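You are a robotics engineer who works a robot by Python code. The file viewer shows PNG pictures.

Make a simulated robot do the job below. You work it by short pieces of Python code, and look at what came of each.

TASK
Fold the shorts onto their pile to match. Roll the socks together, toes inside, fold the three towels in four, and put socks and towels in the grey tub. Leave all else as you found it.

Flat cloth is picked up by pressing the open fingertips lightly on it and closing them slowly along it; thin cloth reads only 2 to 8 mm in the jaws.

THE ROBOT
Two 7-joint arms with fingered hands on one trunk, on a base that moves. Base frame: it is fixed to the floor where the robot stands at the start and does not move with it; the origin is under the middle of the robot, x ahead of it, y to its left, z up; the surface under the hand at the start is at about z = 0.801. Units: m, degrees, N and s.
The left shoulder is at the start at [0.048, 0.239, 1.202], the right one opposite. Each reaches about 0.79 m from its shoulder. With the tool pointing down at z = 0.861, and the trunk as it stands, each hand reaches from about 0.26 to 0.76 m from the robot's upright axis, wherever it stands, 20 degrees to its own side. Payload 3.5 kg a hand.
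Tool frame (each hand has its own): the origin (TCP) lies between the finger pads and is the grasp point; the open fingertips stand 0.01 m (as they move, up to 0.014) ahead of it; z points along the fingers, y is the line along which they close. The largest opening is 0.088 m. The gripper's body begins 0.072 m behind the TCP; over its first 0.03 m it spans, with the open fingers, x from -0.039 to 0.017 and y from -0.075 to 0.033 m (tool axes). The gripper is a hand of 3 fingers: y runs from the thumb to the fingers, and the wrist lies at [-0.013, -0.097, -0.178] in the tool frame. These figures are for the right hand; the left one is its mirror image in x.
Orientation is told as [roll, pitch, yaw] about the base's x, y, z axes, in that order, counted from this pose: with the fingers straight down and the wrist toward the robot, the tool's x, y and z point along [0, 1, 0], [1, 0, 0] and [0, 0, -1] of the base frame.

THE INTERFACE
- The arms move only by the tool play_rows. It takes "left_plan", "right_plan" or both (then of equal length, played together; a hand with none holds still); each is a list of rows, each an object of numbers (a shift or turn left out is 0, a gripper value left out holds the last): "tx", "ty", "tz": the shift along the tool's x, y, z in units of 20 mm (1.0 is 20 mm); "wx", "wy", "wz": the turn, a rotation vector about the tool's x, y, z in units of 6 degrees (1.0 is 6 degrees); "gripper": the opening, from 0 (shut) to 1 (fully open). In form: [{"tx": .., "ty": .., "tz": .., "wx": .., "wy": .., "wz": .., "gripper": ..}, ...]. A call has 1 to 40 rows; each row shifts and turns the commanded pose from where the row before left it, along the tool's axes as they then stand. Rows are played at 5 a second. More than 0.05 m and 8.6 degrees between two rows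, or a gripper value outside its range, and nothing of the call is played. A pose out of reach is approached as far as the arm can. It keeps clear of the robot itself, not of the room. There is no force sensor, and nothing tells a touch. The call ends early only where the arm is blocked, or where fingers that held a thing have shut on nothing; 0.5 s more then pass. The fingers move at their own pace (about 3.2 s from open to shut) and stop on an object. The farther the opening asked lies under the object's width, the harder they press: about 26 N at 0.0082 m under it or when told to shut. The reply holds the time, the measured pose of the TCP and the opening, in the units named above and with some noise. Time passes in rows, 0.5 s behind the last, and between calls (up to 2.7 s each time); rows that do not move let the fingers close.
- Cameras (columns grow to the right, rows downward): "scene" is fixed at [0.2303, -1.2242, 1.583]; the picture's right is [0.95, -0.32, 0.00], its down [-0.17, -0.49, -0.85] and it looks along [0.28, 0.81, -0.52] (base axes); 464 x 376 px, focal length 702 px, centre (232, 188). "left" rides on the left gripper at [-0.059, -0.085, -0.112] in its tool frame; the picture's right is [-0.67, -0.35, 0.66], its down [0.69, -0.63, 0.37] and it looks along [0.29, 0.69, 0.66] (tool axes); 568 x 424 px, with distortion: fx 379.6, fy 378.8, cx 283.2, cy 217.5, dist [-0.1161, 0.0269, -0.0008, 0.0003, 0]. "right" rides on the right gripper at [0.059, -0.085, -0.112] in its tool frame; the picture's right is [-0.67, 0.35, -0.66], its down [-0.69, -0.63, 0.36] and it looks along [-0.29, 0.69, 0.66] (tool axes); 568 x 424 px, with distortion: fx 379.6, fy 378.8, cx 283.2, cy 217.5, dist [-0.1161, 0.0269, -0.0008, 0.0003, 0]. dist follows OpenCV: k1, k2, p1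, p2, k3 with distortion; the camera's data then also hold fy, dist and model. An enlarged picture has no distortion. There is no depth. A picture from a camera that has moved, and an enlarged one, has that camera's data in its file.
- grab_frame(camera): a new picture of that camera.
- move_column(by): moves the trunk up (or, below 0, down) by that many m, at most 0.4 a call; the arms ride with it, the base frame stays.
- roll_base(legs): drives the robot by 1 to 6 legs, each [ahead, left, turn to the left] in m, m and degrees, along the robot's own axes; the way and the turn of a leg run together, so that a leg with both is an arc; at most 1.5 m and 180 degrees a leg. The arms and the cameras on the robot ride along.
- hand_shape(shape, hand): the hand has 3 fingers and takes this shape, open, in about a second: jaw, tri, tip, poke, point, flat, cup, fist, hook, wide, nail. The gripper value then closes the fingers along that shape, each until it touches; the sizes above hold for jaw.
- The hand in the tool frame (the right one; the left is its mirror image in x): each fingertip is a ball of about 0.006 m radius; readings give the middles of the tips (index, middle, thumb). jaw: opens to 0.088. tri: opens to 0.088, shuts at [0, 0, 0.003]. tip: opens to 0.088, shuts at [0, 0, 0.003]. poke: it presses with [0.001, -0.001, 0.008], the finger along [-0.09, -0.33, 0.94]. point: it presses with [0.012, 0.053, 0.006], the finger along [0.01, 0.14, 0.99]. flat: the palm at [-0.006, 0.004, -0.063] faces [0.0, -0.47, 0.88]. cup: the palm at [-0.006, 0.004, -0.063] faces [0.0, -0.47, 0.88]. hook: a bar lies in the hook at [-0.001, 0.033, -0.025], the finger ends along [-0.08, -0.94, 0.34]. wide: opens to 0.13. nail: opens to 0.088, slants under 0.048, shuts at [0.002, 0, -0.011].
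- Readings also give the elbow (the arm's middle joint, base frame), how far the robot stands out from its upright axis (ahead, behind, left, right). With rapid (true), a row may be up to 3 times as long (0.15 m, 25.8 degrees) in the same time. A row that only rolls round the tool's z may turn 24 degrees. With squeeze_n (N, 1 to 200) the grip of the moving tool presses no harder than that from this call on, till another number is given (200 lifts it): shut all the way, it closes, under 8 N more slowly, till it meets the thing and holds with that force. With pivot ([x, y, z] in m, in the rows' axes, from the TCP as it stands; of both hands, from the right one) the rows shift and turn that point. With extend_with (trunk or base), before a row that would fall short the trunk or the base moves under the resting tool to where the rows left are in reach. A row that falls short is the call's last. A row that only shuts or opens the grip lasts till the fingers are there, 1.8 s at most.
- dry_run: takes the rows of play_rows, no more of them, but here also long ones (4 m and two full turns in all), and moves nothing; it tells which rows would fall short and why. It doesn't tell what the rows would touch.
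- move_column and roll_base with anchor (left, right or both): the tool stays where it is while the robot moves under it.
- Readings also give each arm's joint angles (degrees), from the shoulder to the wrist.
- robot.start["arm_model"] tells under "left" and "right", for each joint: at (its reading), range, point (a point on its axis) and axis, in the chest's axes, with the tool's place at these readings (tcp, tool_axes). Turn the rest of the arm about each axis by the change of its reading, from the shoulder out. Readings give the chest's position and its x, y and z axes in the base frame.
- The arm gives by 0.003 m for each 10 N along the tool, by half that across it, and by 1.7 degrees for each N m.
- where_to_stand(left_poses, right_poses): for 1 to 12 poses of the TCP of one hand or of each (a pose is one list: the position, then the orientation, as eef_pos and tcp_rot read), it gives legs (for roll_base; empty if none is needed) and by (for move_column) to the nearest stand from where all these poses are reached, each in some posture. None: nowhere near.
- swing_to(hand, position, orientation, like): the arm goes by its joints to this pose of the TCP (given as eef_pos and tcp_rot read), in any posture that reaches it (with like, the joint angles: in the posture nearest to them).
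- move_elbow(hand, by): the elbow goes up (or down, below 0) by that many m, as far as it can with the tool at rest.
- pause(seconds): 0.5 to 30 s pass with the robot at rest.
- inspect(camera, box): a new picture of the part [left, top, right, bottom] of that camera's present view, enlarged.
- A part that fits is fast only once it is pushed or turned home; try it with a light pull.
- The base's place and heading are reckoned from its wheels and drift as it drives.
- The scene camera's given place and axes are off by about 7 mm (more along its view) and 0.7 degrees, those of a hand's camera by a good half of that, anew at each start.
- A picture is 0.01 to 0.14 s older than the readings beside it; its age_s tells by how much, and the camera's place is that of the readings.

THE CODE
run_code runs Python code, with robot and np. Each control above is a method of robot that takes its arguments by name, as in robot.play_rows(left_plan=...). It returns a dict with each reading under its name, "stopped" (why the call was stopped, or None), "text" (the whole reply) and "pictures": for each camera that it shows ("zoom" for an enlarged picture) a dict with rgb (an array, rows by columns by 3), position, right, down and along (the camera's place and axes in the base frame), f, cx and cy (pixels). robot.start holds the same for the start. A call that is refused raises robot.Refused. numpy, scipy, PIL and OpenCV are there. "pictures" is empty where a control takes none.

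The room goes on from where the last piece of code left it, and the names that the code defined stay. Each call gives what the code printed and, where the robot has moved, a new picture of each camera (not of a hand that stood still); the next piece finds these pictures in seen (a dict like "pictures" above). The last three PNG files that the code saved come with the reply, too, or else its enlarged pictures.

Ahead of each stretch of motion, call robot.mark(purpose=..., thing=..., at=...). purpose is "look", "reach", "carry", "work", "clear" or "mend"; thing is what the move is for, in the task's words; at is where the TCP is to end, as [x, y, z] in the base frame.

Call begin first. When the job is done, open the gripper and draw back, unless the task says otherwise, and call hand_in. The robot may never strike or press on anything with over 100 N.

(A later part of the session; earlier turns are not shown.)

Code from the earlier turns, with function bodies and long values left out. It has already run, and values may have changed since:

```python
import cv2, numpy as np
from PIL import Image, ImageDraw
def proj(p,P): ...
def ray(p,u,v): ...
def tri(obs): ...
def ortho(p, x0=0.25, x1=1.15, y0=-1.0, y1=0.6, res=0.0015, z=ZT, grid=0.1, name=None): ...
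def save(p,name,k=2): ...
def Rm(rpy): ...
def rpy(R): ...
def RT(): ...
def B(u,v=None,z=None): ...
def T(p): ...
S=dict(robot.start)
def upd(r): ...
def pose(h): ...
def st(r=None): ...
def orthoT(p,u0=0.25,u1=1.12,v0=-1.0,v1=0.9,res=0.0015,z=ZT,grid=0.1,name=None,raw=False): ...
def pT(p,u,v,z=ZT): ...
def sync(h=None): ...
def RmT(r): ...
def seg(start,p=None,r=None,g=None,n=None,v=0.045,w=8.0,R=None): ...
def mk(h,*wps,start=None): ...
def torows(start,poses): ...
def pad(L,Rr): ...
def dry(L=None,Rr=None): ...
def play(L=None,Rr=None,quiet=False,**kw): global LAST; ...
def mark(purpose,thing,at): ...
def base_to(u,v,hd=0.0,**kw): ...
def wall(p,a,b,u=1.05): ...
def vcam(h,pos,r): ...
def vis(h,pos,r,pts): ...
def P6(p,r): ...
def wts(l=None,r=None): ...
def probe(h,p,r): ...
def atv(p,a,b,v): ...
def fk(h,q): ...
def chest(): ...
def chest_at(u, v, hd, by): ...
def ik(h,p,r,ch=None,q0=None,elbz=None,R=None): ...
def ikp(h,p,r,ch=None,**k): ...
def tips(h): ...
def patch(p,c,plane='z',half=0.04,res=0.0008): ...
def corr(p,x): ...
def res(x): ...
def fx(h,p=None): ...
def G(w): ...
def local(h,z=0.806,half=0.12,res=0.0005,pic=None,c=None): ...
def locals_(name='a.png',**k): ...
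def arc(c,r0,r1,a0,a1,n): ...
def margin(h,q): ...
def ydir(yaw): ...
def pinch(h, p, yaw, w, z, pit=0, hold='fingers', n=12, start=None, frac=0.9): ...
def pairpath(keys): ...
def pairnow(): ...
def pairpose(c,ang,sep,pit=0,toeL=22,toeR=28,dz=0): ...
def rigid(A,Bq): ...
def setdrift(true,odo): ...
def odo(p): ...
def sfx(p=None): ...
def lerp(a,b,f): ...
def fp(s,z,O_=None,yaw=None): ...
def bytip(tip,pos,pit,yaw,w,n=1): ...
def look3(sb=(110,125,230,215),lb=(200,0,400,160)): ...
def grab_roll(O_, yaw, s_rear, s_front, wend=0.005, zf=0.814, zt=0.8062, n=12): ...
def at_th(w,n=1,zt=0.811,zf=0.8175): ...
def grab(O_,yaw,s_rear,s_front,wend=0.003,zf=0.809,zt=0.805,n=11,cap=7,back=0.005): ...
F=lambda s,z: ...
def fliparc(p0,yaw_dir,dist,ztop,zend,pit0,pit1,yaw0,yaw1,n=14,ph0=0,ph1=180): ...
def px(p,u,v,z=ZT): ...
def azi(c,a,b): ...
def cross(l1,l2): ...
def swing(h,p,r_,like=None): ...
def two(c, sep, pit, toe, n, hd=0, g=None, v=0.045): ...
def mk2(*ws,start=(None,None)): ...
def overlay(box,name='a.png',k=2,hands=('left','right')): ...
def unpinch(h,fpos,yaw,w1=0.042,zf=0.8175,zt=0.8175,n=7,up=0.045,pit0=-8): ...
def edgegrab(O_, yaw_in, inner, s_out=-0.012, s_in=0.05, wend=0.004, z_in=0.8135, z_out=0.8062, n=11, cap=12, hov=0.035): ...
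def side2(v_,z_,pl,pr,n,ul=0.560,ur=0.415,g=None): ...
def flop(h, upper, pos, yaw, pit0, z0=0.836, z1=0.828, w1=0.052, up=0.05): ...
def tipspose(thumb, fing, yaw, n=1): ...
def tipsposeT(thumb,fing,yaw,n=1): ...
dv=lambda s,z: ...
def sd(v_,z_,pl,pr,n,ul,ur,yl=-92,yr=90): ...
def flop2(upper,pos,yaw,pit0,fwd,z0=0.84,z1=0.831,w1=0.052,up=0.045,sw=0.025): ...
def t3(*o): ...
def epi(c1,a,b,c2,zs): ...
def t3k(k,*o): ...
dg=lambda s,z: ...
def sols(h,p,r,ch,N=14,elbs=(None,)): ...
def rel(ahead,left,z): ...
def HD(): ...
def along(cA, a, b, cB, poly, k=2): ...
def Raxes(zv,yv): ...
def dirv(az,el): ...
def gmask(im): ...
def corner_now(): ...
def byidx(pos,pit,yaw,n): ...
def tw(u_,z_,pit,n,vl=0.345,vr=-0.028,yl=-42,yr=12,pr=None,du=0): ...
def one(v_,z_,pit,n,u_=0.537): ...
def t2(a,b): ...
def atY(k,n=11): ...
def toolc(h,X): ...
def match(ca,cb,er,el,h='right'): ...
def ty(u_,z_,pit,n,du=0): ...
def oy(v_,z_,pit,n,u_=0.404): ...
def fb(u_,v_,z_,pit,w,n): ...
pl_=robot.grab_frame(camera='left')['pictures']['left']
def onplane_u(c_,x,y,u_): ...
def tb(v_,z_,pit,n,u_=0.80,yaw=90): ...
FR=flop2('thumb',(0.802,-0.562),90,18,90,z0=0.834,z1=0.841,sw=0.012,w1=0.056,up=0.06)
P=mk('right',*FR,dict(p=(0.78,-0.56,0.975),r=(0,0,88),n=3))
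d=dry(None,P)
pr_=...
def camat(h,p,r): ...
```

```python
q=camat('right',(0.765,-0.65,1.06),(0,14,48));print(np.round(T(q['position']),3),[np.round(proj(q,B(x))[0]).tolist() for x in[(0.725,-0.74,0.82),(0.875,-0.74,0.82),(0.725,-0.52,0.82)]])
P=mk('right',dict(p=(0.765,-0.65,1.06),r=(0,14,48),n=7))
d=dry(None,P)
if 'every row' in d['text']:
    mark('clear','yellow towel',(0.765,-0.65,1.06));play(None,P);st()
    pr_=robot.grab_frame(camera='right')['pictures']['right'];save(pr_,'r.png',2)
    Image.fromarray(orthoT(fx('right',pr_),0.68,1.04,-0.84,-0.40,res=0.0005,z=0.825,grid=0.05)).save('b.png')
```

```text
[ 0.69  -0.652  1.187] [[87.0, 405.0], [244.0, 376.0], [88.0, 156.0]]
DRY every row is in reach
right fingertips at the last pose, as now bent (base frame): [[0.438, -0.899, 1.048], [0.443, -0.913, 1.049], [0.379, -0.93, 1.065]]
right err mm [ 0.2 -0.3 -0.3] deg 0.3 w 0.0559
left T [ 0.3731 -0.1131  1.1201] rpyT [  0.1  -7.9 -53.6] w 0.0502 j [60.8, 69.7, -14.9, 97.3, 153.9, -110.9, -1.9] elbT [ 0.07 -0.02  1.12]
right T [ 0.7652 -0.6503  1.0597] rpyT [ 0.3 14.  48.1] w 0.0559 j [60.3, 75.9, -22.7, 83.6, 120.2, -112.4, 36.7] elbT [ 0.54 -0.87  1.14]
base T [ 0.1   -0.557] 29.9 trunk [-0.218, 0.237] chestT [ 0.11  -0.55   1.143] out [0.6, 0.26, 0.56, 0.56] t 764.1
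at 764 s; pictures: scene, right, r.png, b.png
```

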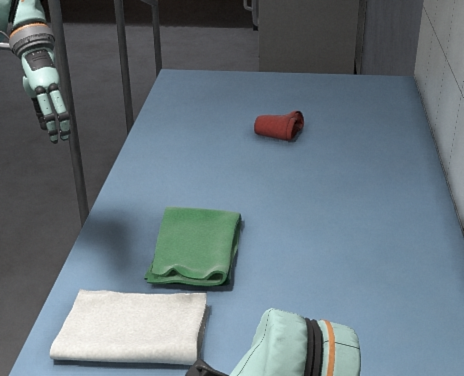

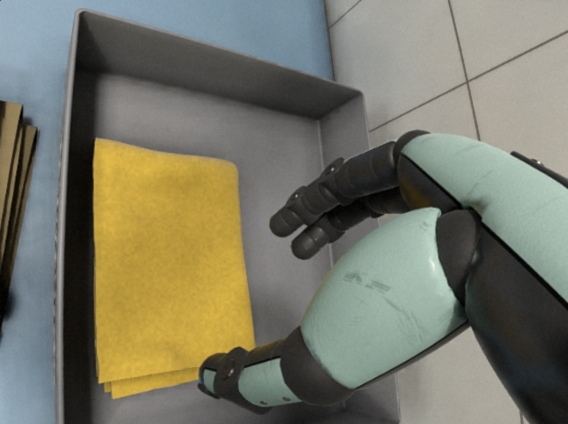

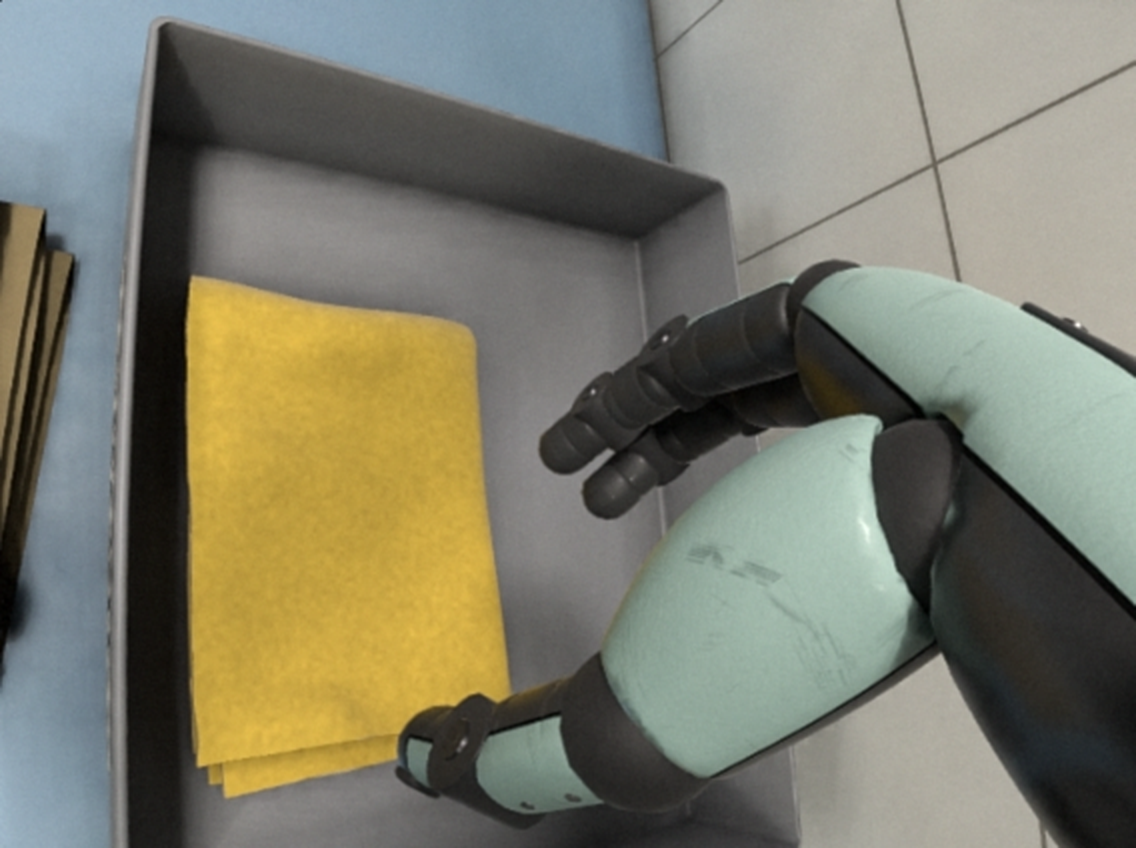

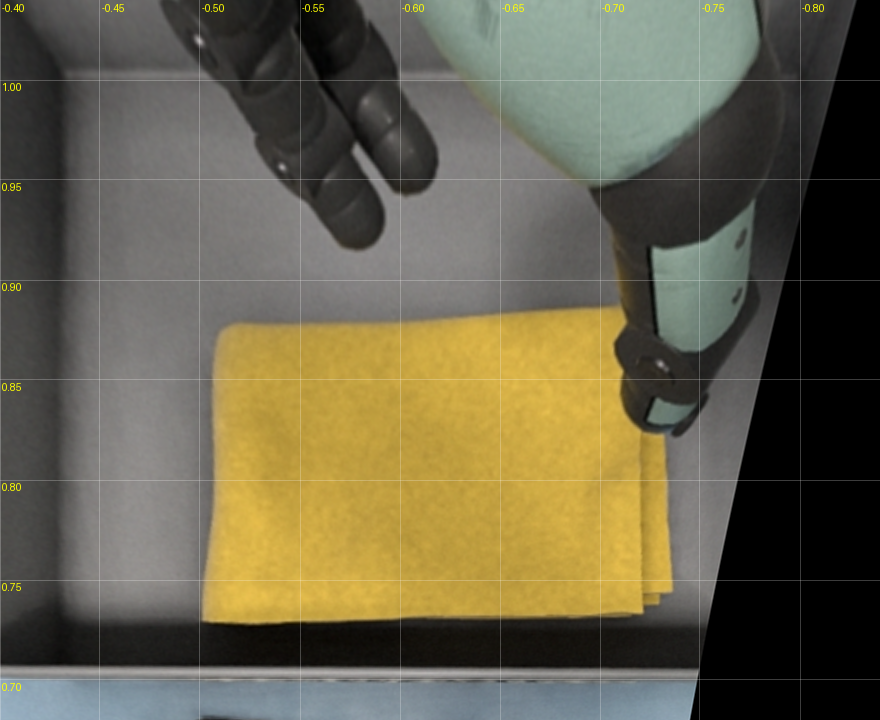

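```python
mark('reach','white towel',(0.60,-0.196,0.875))
r=base_to(0.04,-0.17,5);st()
EG=edgegrab((0.612,-0.196),180,'thumb',s_out=-0.016,s_in=0.054,z_in=0.821,hov=0.06,wend=0.016)
P=mk('right',dict(p=(0.62,-0.33,1.0),r=(0,12,10),n=5),{**EG[0],'n':6})
d=dry(None,P+mk('right',*EG[1:],start=P[-1]))
if 'every row' in d['text']:
    play(None,P);st()
    pr_=robot.grab_frame(camera='right')['pictures']['right']
    pl_=robot.grab_frame(camera='left')['pictures']['left'];save(pl_,'l.png',2)
    Image.fromarray(np.hstack([local('right',z=0.81,half=0.12,pic=pr_),local('right',z=0.828,half=0.12,pic=pr_)])).resize((1400,700)).save('c.png')
    c=overlay([100,240,270,376],'a.png',2.2)
```

```text
left T [0.4672 0.1238 1.12  ] rpyT [  0.1  -7.9 -77.5] w 0.0502 j [60.8, 69.8, -14.9, 97.4, 153.9, -110.9, -1.9] elbT [0.23 0.33 1.12]
right T [ 0.609  -0.5262  1.0597] rpyT [ 0.2 14.  24.5] w 0.0559 j [60.3, 75.9, -22.6, 83.6, 120.2, -112.4, 36.5] elbT [ 0.32 -0.64  1.14]
base T [ 0.033 -0.172] 6.4 trunk [-0.218, 0.237] chestT [ 0.05  -0.17   1.143] out [0.6, 0.26, 0.56, 0.56] t 766.9
DRY every row is in reach
right fingertips at the last pose, as now bent (base frame): [[0.466, -0.434, 0.807], [0.459, -0.446, 0.808], [0.403, -0.409, 0.822]]
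right err mm [0.1 0.1 0.6] deg 0.2 w 0.0589
left T [0.4671 0.1235 1.1203] rpyT [  0.1  -7.9 -77.5] w 0.0502 j [60.8, 69.8, -14.9, 97.4, 153.9, -110.9, -1.8] elbT [0.23 0.33 1.12]
right T [ 0.5929 -0.1959  0.8771] rpyT [-0.1 12.1  0.1] w 0.0589 j [69.2, 35.6, -54.7, 92.0, 80.4, -108.2, 102.7] elbT [ 0.41 -0.47  1.04]
base T [ 0.033 -0.172] 6.4 trunk [-0.218, 0.237] chestT [ 0.051 -0.17   1.142] out [0.62, 0.26, 0.56, 0.4] t 769.7
at 770 s; pictures: scene, right, left, l.png, c.png, a.png
```

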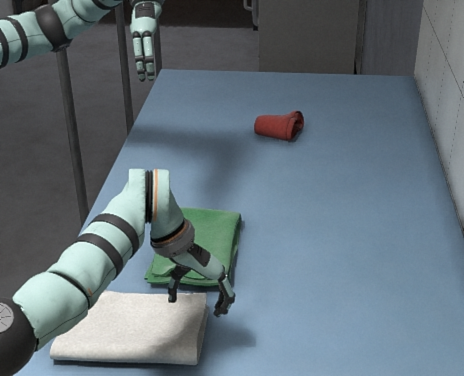

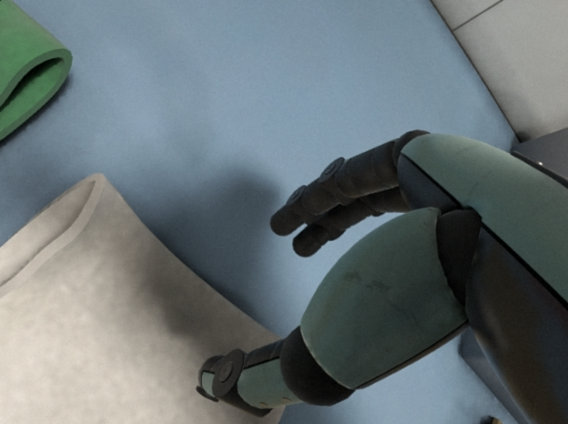

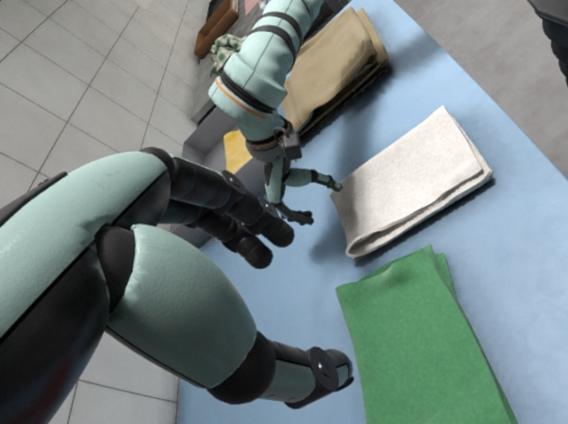

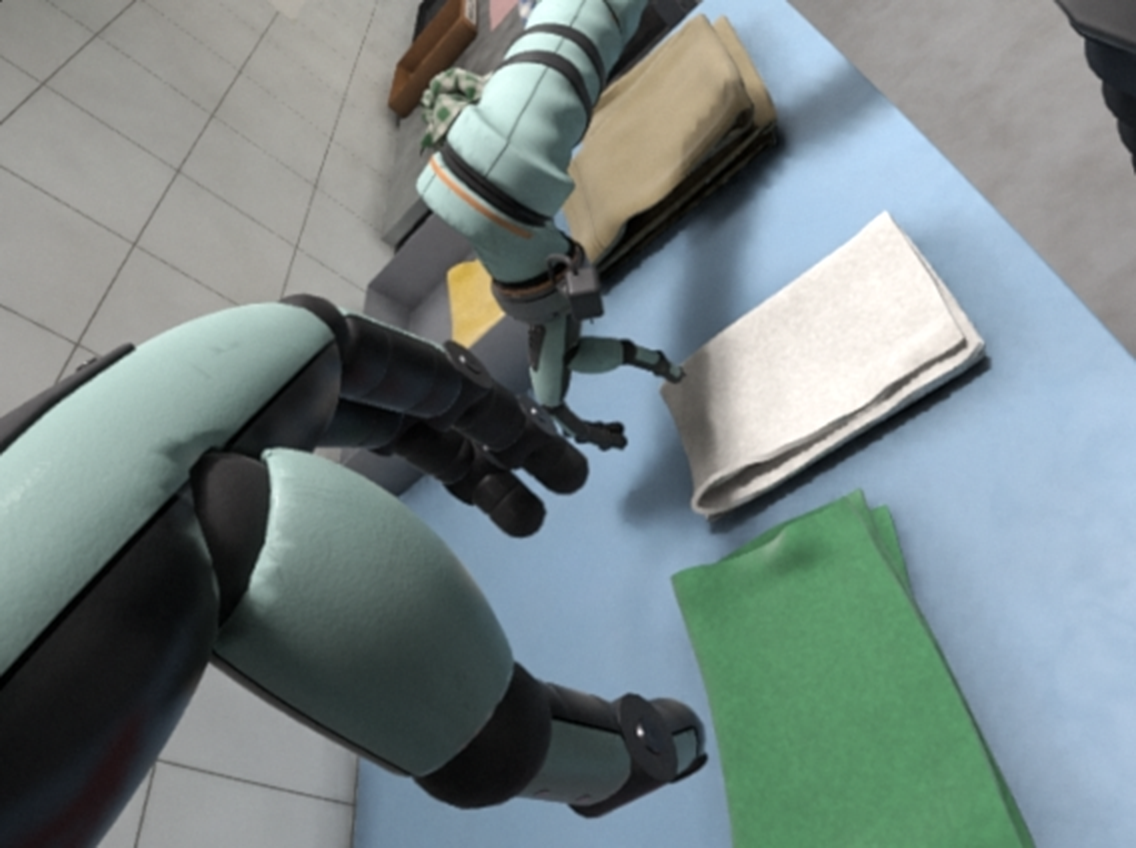

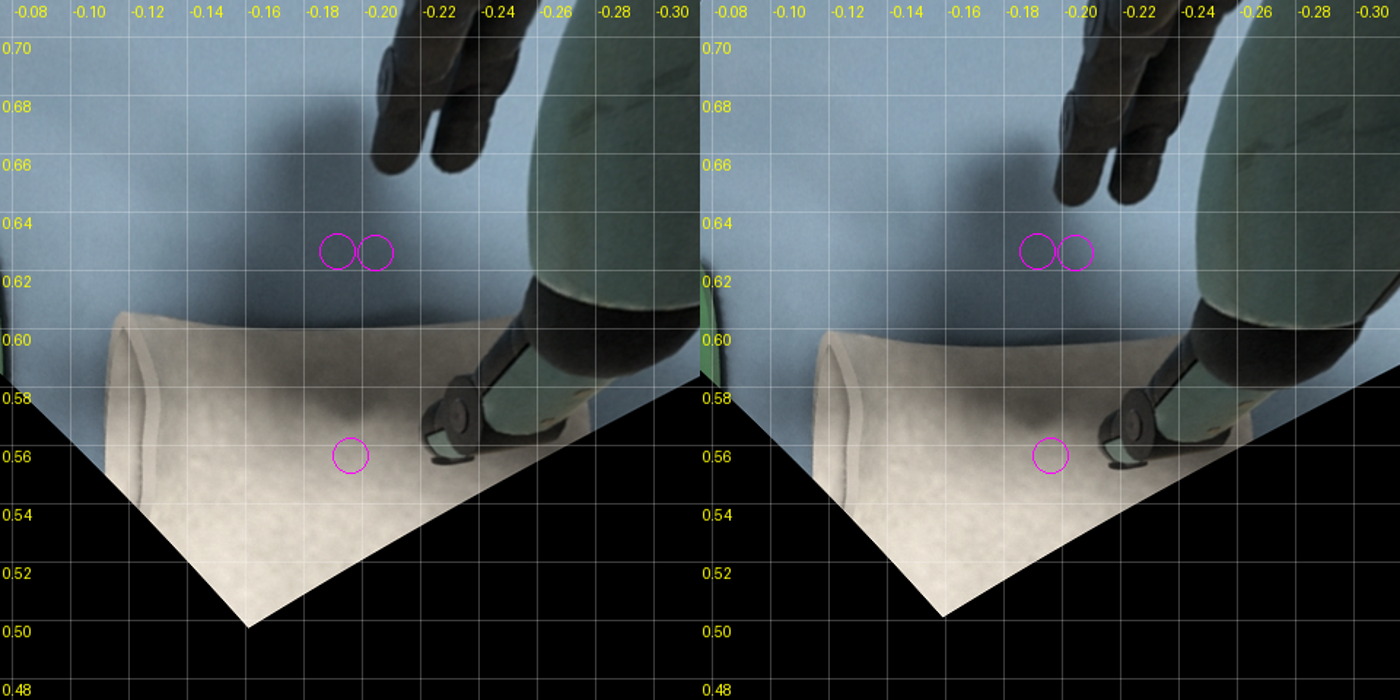

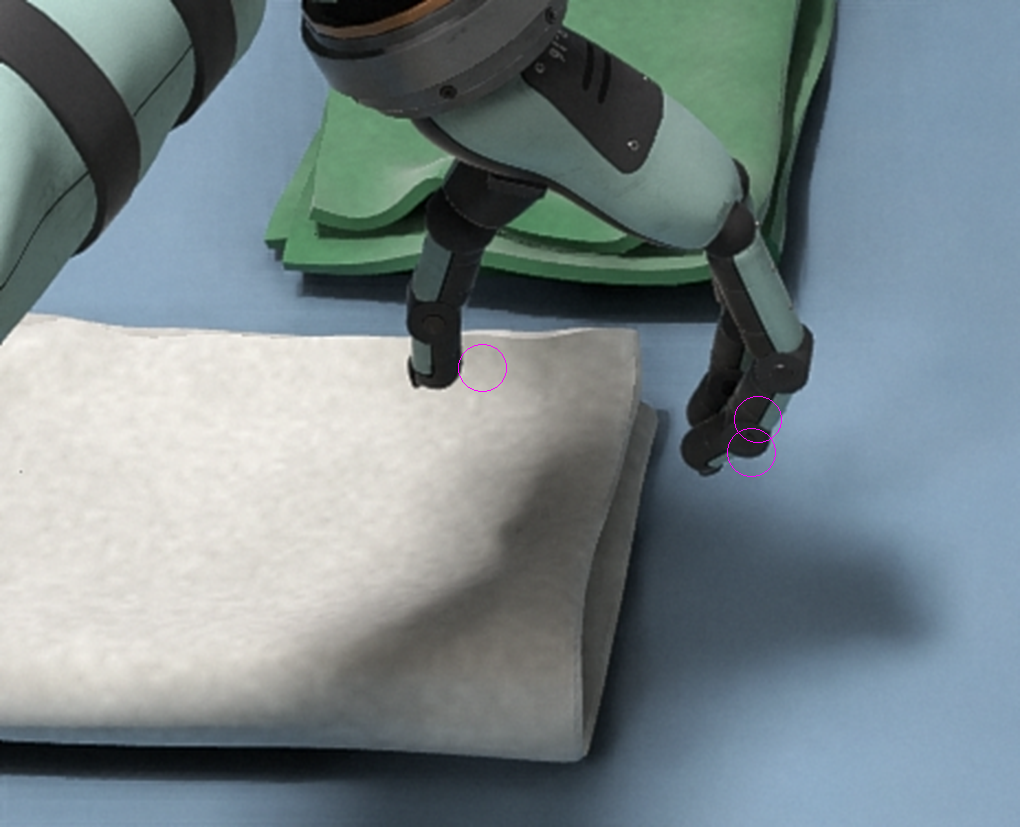

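```python
EG=edgegrab((0.597,-0.191),180,'thumb',s_out=-0.017,s_in=0.056,z_in=0.821,hov=0.055,wend=0.016)
EG[1]['n']=5
mark('reach','white towel',EG[1]['p'])
play(None,mk('right',*EG[1:-1],dict(g=G(0.008),n=2),dict(n=1)));print(S['right_grip_width'])
pe=EG[-2]['p'];print(pe)
mark('carry','white towel',(0.54,-0.191,0.87))
play(None,mk('right',dict(p=(0.54,-0.191,0.87),r=(0,10,0),n=4)));st()
zl=robot.inspect(camera='left',box=[290,90,500,280])['pictures']['zoom'];save(zl,'l.png',2)
c=overlay([60,230,250,376],'a.png',2.2)
```

```text
right err mm [0.1 1.1 2. ] deg 0.1 w 0.0161
0.0161
[ 0.55826862 -0.191       0.81653444]
right err mm [-0.5  0.5  0.5] deg 0.3 w 0.0139
left T [0.467  0.1238 1.1202] rpyT [  0.1  -7.9 -77.5] w 0.0502 j [60.9, 69.8, -14.9, 97.4, 153.9, -110.9, -1.8] elbT [0.23 0.33 1.12]
right T [ 0.5395 -0.1905  0.8705] rpyT [ 0.2 10.2  0.1] w 0.0139 j [65.9, 37.5, -57.2, 105.5, 79.9, -114.3, 115.4] elbT [ 0.4  -0.48  1.03]
base T [ 0.033 -0.172] 6.4 trunk [-0.218, 0.237] chestT [ 0.05  -0.17   1.142] out [0.55, 0.26, 0.56, 0.41] t 775.3
at 775 s; pictures: scene, right, l.png, a.png
```

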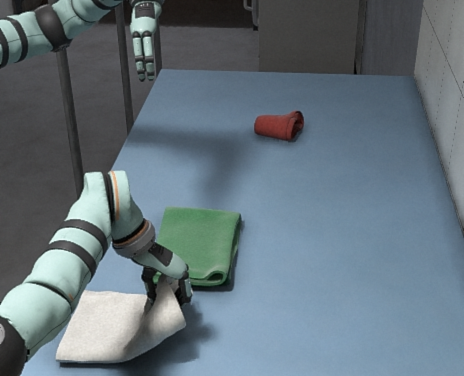

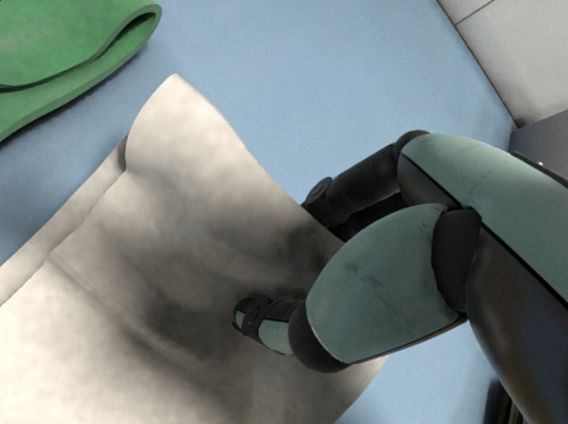

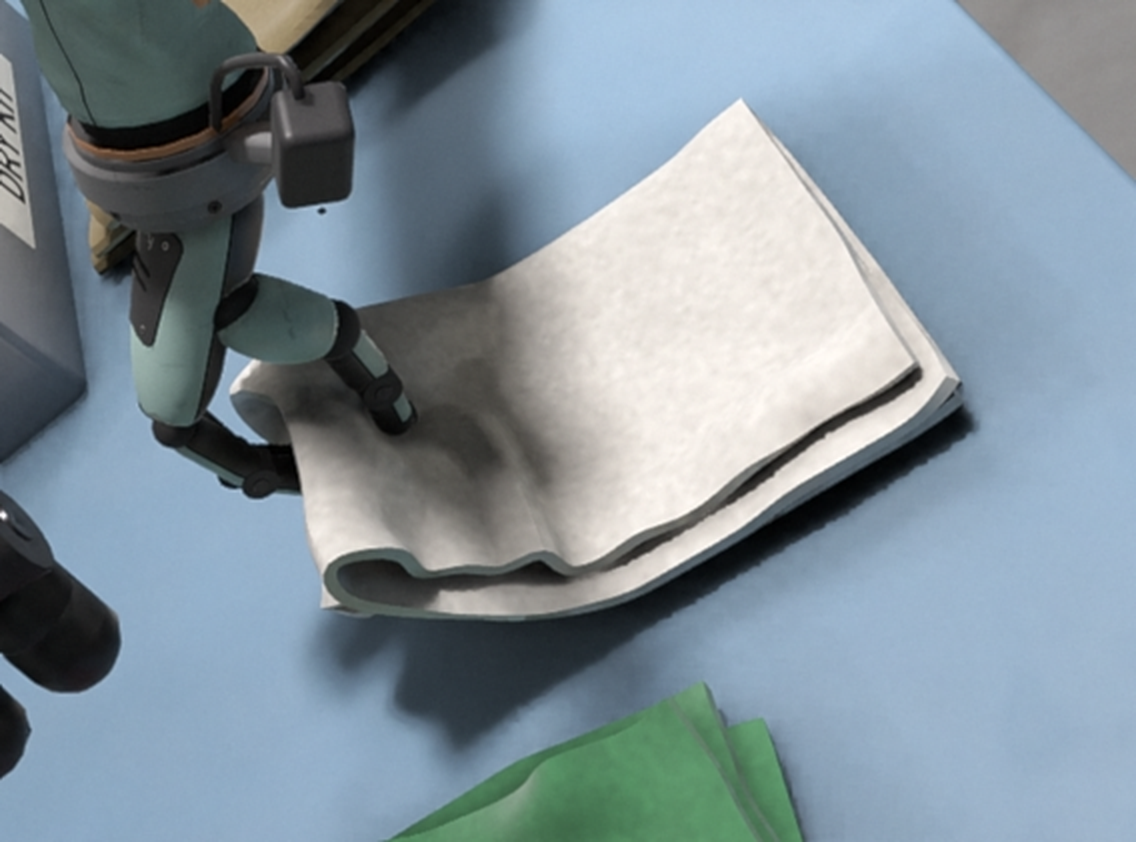

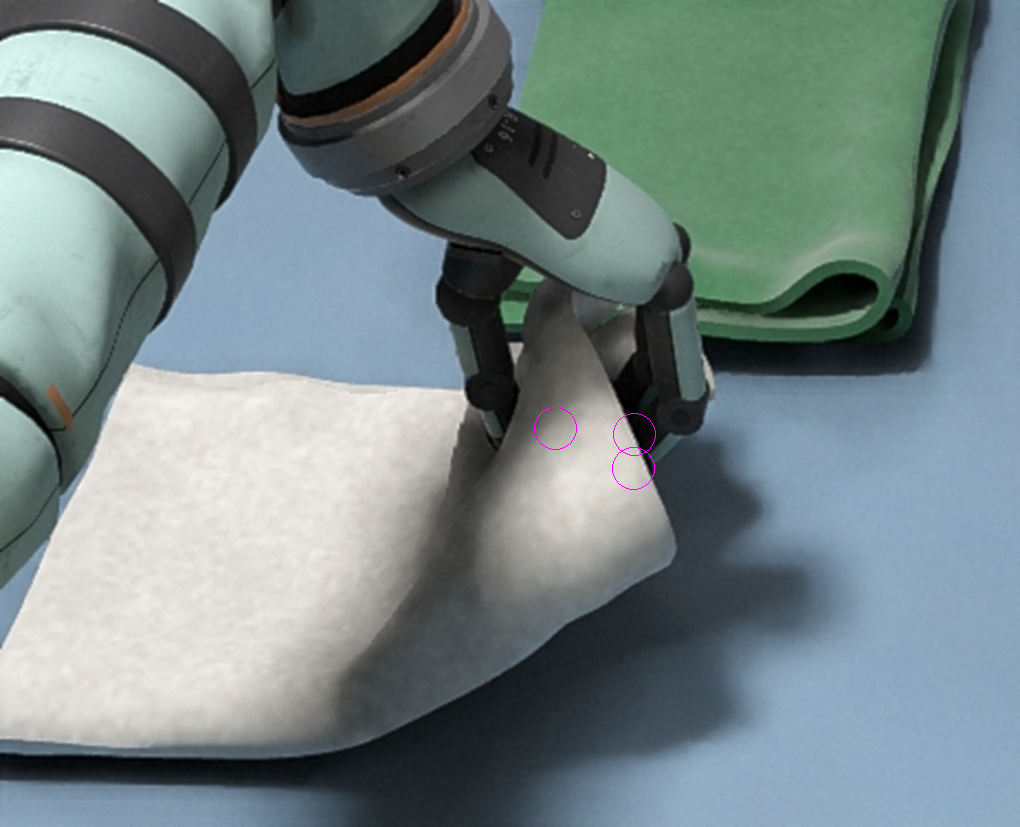

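```python
P=mk('right',dict(p=(0.52,-0.195,0.95),r=(0,4,2),n=4),dict(p=(0.52,-0.215,1.035),r=(0,-3,10),n=4),dict(p=(0.54,-0.30,1.10),r=(0,-6,35),n=6),dict(p=(0.555,-0.40,1.12),r=(0,-6,64),n=7))
d=dry(None,P)
if 'every row' in d['text']:
    mark('carry','white towel',(0.555,-0.40,1.12));play(None,P);st()
    pl_=robot.grab_frame(camera='left')['pictures']['left'];save(pl_,'l.png',2)
```

```text
DRY every row is in reach
right fingertips at the last pose, as now bent (base frame): [[0.335, -0.588, 1.118], [0.345, -0.598, 1.118], [0.321, -0.607, 1.116]]
right err mm [0.1 0.  0.1] deg 0.4 w 0.0116
left T [0.467  0.123  1.1204] rpyT [  0.1  -7.9 -77.5] w 0.0502 j [60.9, 69.8, -14.9, 97.4, 153.9, -110.9, -1.8] elbT [0.23 0.33 1.12]
right T [ 0.5551 -0.4     1.1201] rpyT [ 0.3 -6.3 64. ] w 0.0116 j [55.3, 64.6, -2.0, 99.2, 135.2, -114.5, 20.3] elbT [ 0.33 -0.62  1.09]
base T [ 0.033 -0.172] 6.4 trunk [-0.218, 0.237] chestT [ 0.05  -0.171  1.142] out [0.53, 0.26, 0.56, 0.55] t 780.1
at 781 s; pictures: scene, right, l.png
```

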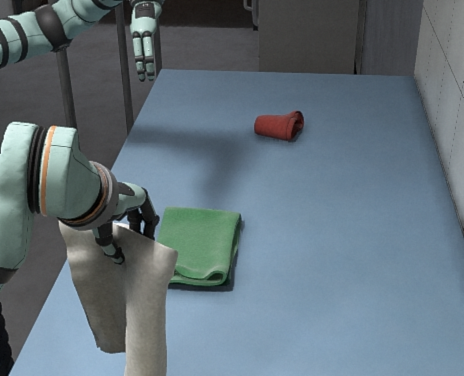

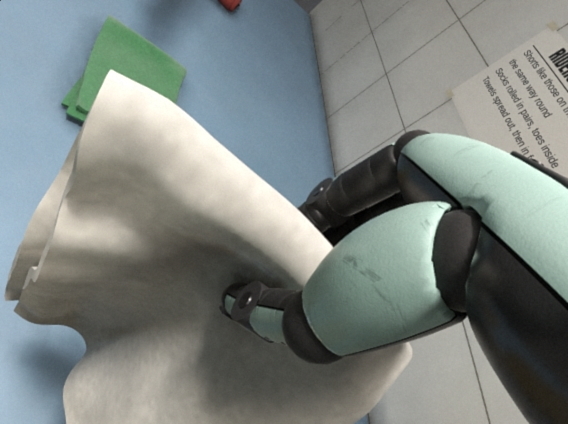

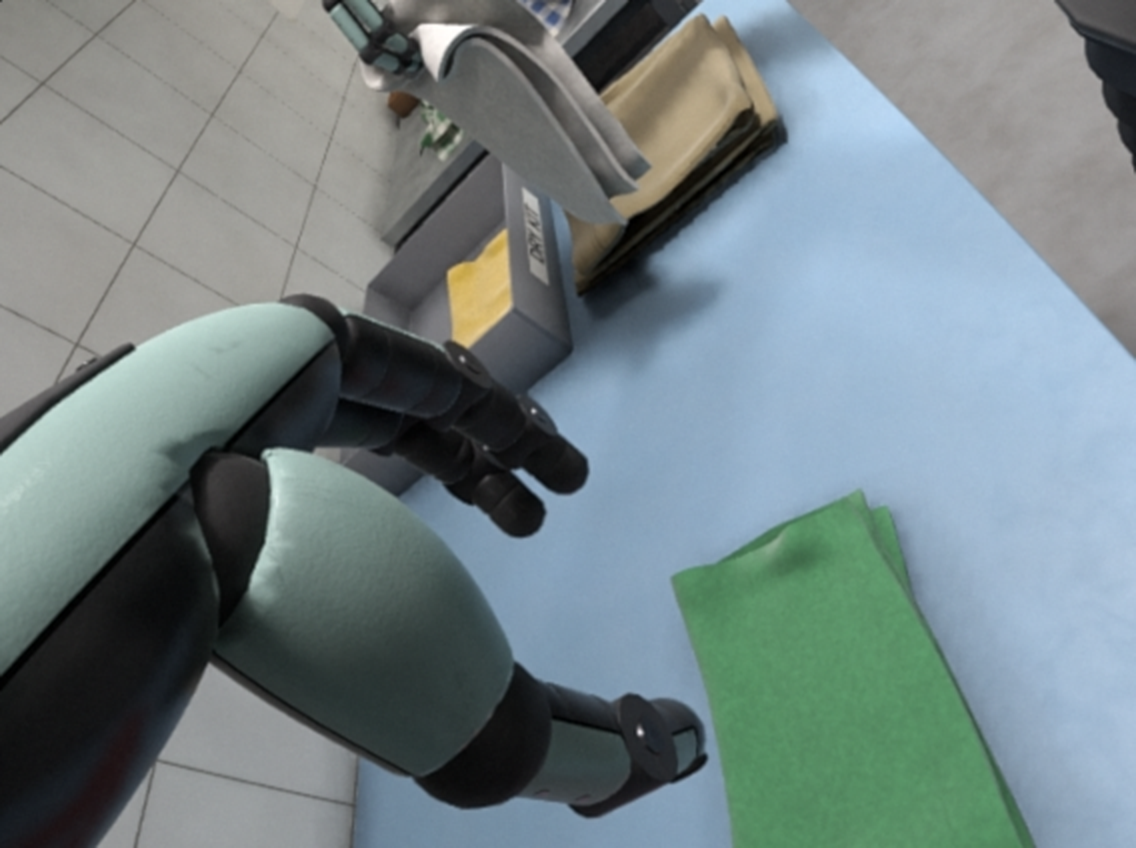

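```python
mark('carry','white towel',(0.69,-0.57,1.12))
r=base_to(0.098,-0.56,30);st()
zl=robot.inspect(camera='left',box=[160,0,380,215])['pictures']['zoom'];save(zl,'l.png',2)
czl=fx('left',zl)
```

```text
left T [ 0.3729 -0.1086  1.1204] rpyT [  0.1  -7.9 -54.2] w 0.0502 j [60.9, 69.8, -14.9, 97.4, 153.9, -110.9, -1.8] elbT [ 0.07 -0.01  1.12]
right T [ 0.6603 -0.5548  1.1192] rpyT [ 0.3 -6.3 87.1] w 0.0112 j [55.1, 64.6, -2.0, 99.4, 135.1, -114.4, 20.3] elbT [ 0.54 -0.84  1.09]
base T [ 0.09  -0.552] 29.4 trunk [-0.217, 0.237] chestT [ 0.106 -0.543  1.142] out [0.53, 0.26, 0.56, 0.55] t 784.5
at 785 s; pictures: scene, right, left, l.png
```

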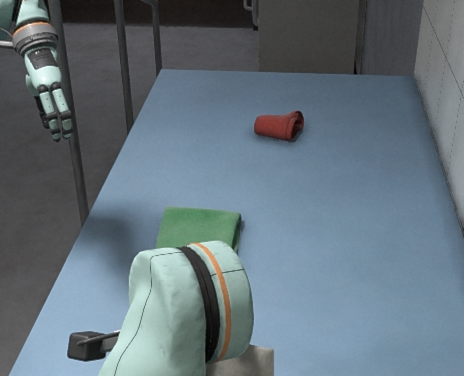

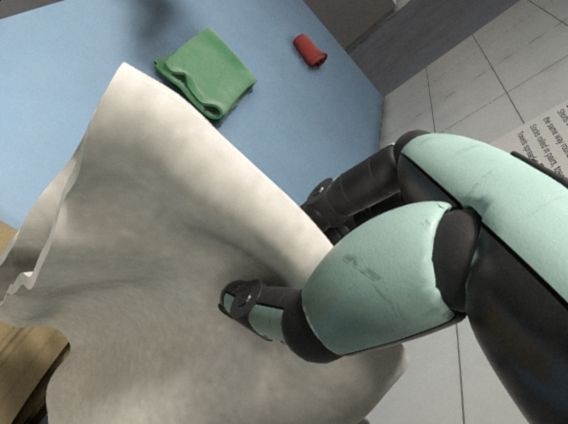

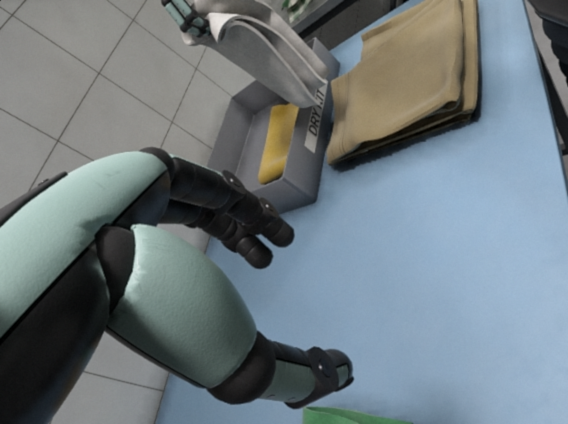

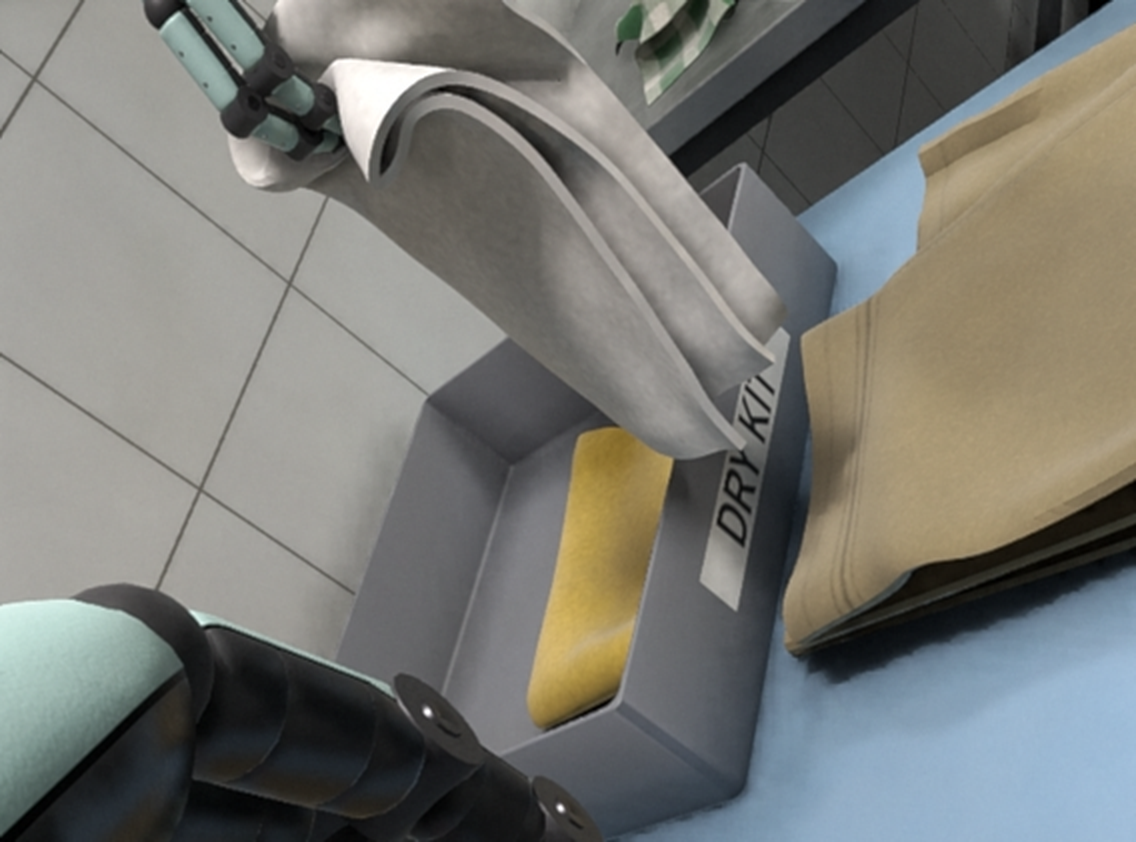

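```python
print('near-left rim',pT(czl,619/2,697/2,0.8905),'near-right',pT(czl,744/2,164/2,0.8905),'far-right',pT(czl,427/2,398/2,0.8905))
cr_=fx('right',seen['right'])
for p in[(745,448),(773,360),(785,310)]: print([onplane_u(czl,p[0]/2,p[1]/2,u_) for u_ in(0.585,0.60)])
print([onplane_u(czl,680/2,458/2,u_) for u_ in(0.62,0.65)],[onplane_u(czl,620/2,425/2,u_) for u_ in(0.70,0.73)])
t3k(1,(cr_,124,63),(czl,375/2,175/2))
```

```text
near-left rim [ 0.7024 -0.4246  0.8905] near-right [ 0.7003 -0.8043  0.8905] far-right [ 1.0143 -0.8075  0.8905]
[array([ 0.585, -0.468,  0.946]), array([ 0.6  , -0.487,  0.933])]
[array([ 0.585, -0.523,  0.94 ]), array([ 0.6  , -0.544,  0.927])]
[array([ 0.585, -0.554,  0.939]), array([ 0.6  , -0.577,  0.926])]
[array([ 0.62 , -0.479,  0.95 ]), array([ 0.65 , -0.515,  0.927])] [array([ 0.7  , -0.563,  0.929]), array([ 0.73 , -0.597,  0.909])]
[ 0.5766 -0.471   1.1062] [[55.3, 6.3], [35.9, -19.1]]
at 785 s; pictures: none, as the robot has not moved
```

```python
P=mk('right',tb(-0.68,1.115,5,6,0.78,90),tb(-0.735,1.10,14,4,0.805),tb(-0.75,1.055,18,5,0.805))
P2=mk('right',tb(-0.745,1.025,18,4,0.805),tb(-0.69,1.005,18,3,0.805),tb(-0.63,0.94,18,5,0.805),tb(-0.565,0.87,18,5,0.805),start=P[-1])
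d=dry(None,P+P2)
if 'every row' in d['text']:
    mark('carry','white towel',(0.805,-0.75,1.055));play(None,P);st()
    zl=robot.inspect(camera='left',box=[190,0,370,170])['pictures']['zoom'];save(zl,'l.png',2)
    pr_=robot.grab_frame(camera='right')['pictures']['right'];save(pr_,'r.png',2)
```

```text
DRY every row is in reach
right fingertips at the last pose, as now bent (base frame): [[0.484, -0.844, 0.863], [0.496, -0.851, 0.864], [0.473, -0.862, 0.872]]
right err mm [0.6 0.6 0.5] deg 0.3 w 0.0086
left T [ 0.3728 -0.1082  1.1203] rpyT [  0.1  -7.9 -54.2] w 0.0502 j [60.9, 69.8, -14.9, 97.4, 153.9, -110.9, -1.8] elbT [ 0.07 -0.01  1.12]
right T [ 0.8056 -0.7494  1.0555] rpyT [-0.2 17.9 89.8] w 0.0086 j [68.6, 68.6, -14.9, 49.0, 132.7, -142.3, -12.1] elbT [ 0.55 -0.83  1.14]
base T [ 0.09  -0.552] 29.4 trunk [-0.217, 0.237] chestT [ 0.106 -0.543  1.142] out [0.57, 0.26, 0.56, 0.62] t 791.2
at 793 s; pictures: scene, right, l.png, r.png
```

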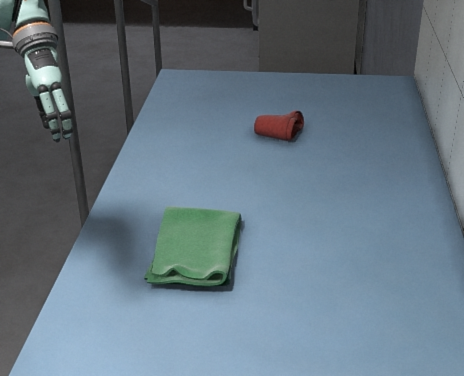

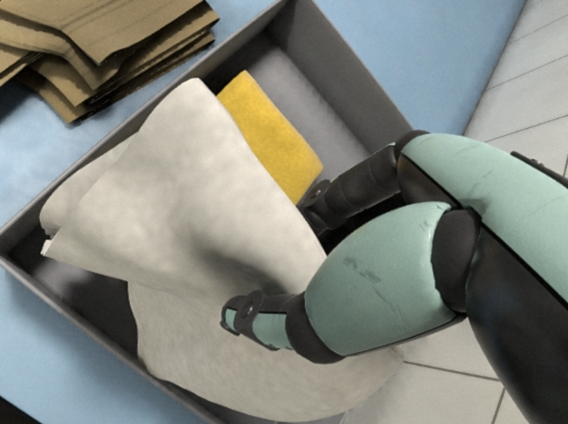

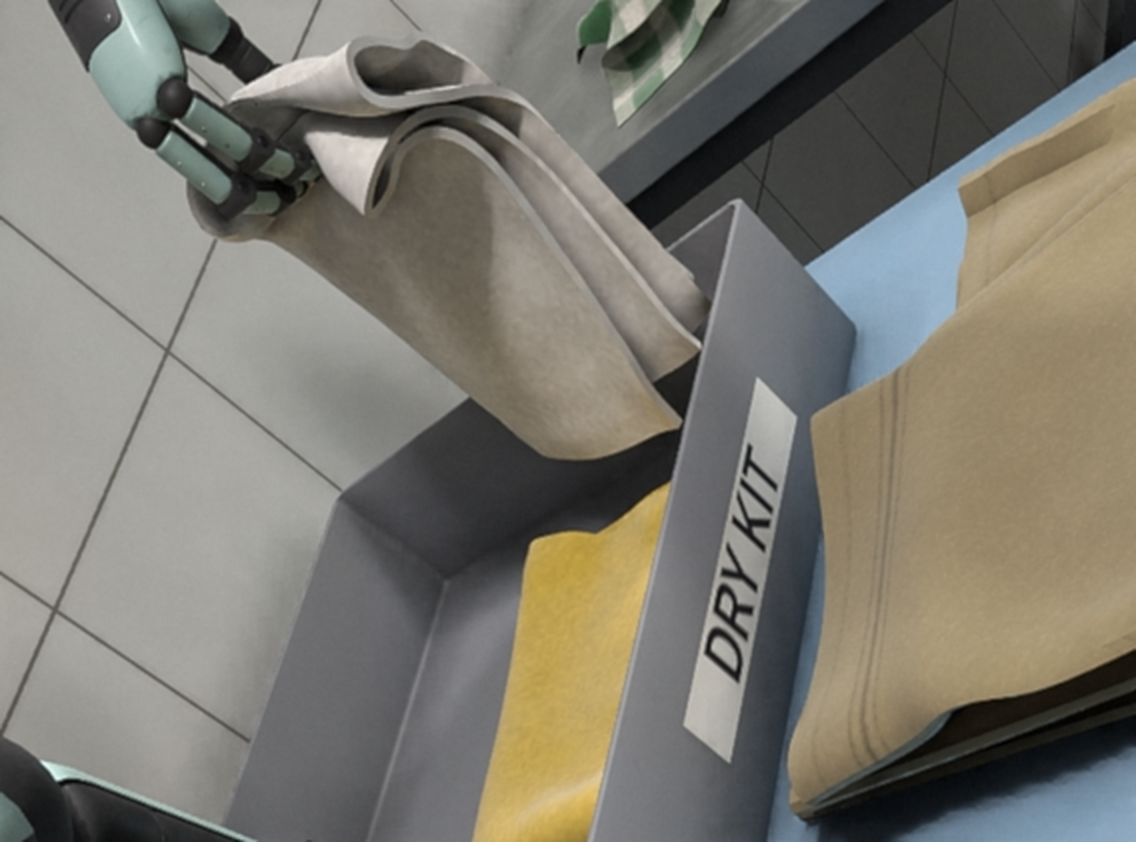

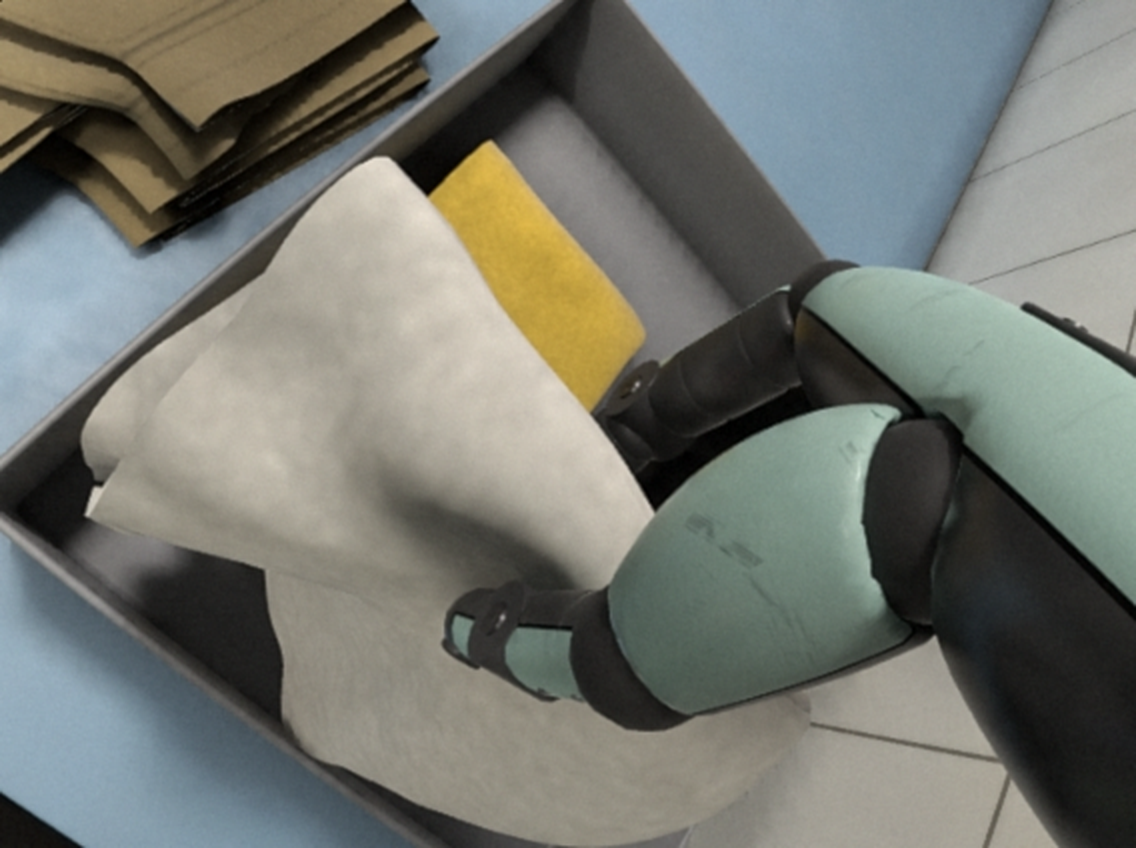

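```python
P=mk('right',tb(-0.725,1.025,18,3,0.807),tb(-0.668,0.998,18,4,0.807),tb(-0.61,0.94,18,4,0.807),tb(-0.555,0.878,18,5,0.807))
d=dry(None,P)
if 'every row' in d['text']:
    mark('carry','white towel',(0.807,-0.555,0.878));play(None,P);st()
    zl=robot.inspect(camera='left',box=[190,40,370,210])['pictures']['zoom'];save(zl,'l.png',2)
    pr_=robot.grab_frame(camera='right')['pictures']['right'];save(pr_,'r.png',2)
```

```text
DRY every row is in reach
right fingertips at the last pose, as now bent (base frame): [[0.49, -0.836, 0.871], [0.503, -0.843, 0.872], [0.482, -0.859, 0.879]]
right err mm [-0.1  0.9 -0.1] deg 0.2 w 0.0074
left T [ 0.3726 -0.1081  1.1203] rpyT [  0.1  -7.9 -54.2] w 0.0502 j [60.9, 69.8, -14.9, 97.4, 153.9, -110.9, -1.8] elbT [ 0.07 -0.01  1.12]
right T [ 0.8069 -0.5541  0.8779] rpyT [-0.1 17.9 89.8] w 0.0074 j [65.0, 41.7, -19.2, 45.3, 98.0, -108.4, -23.8] elbT [ 0.56 -0.72  1.05]
base T [ 0.09  -0.552] 29.4 trunk [-0.217, 0.237] chestT [ 0.106 -0.542  1.142] out [0.67, 0.26, 0.56, 0.46] t 797.3
at 799 s; pictures: scene, right, l.png, r.png
```

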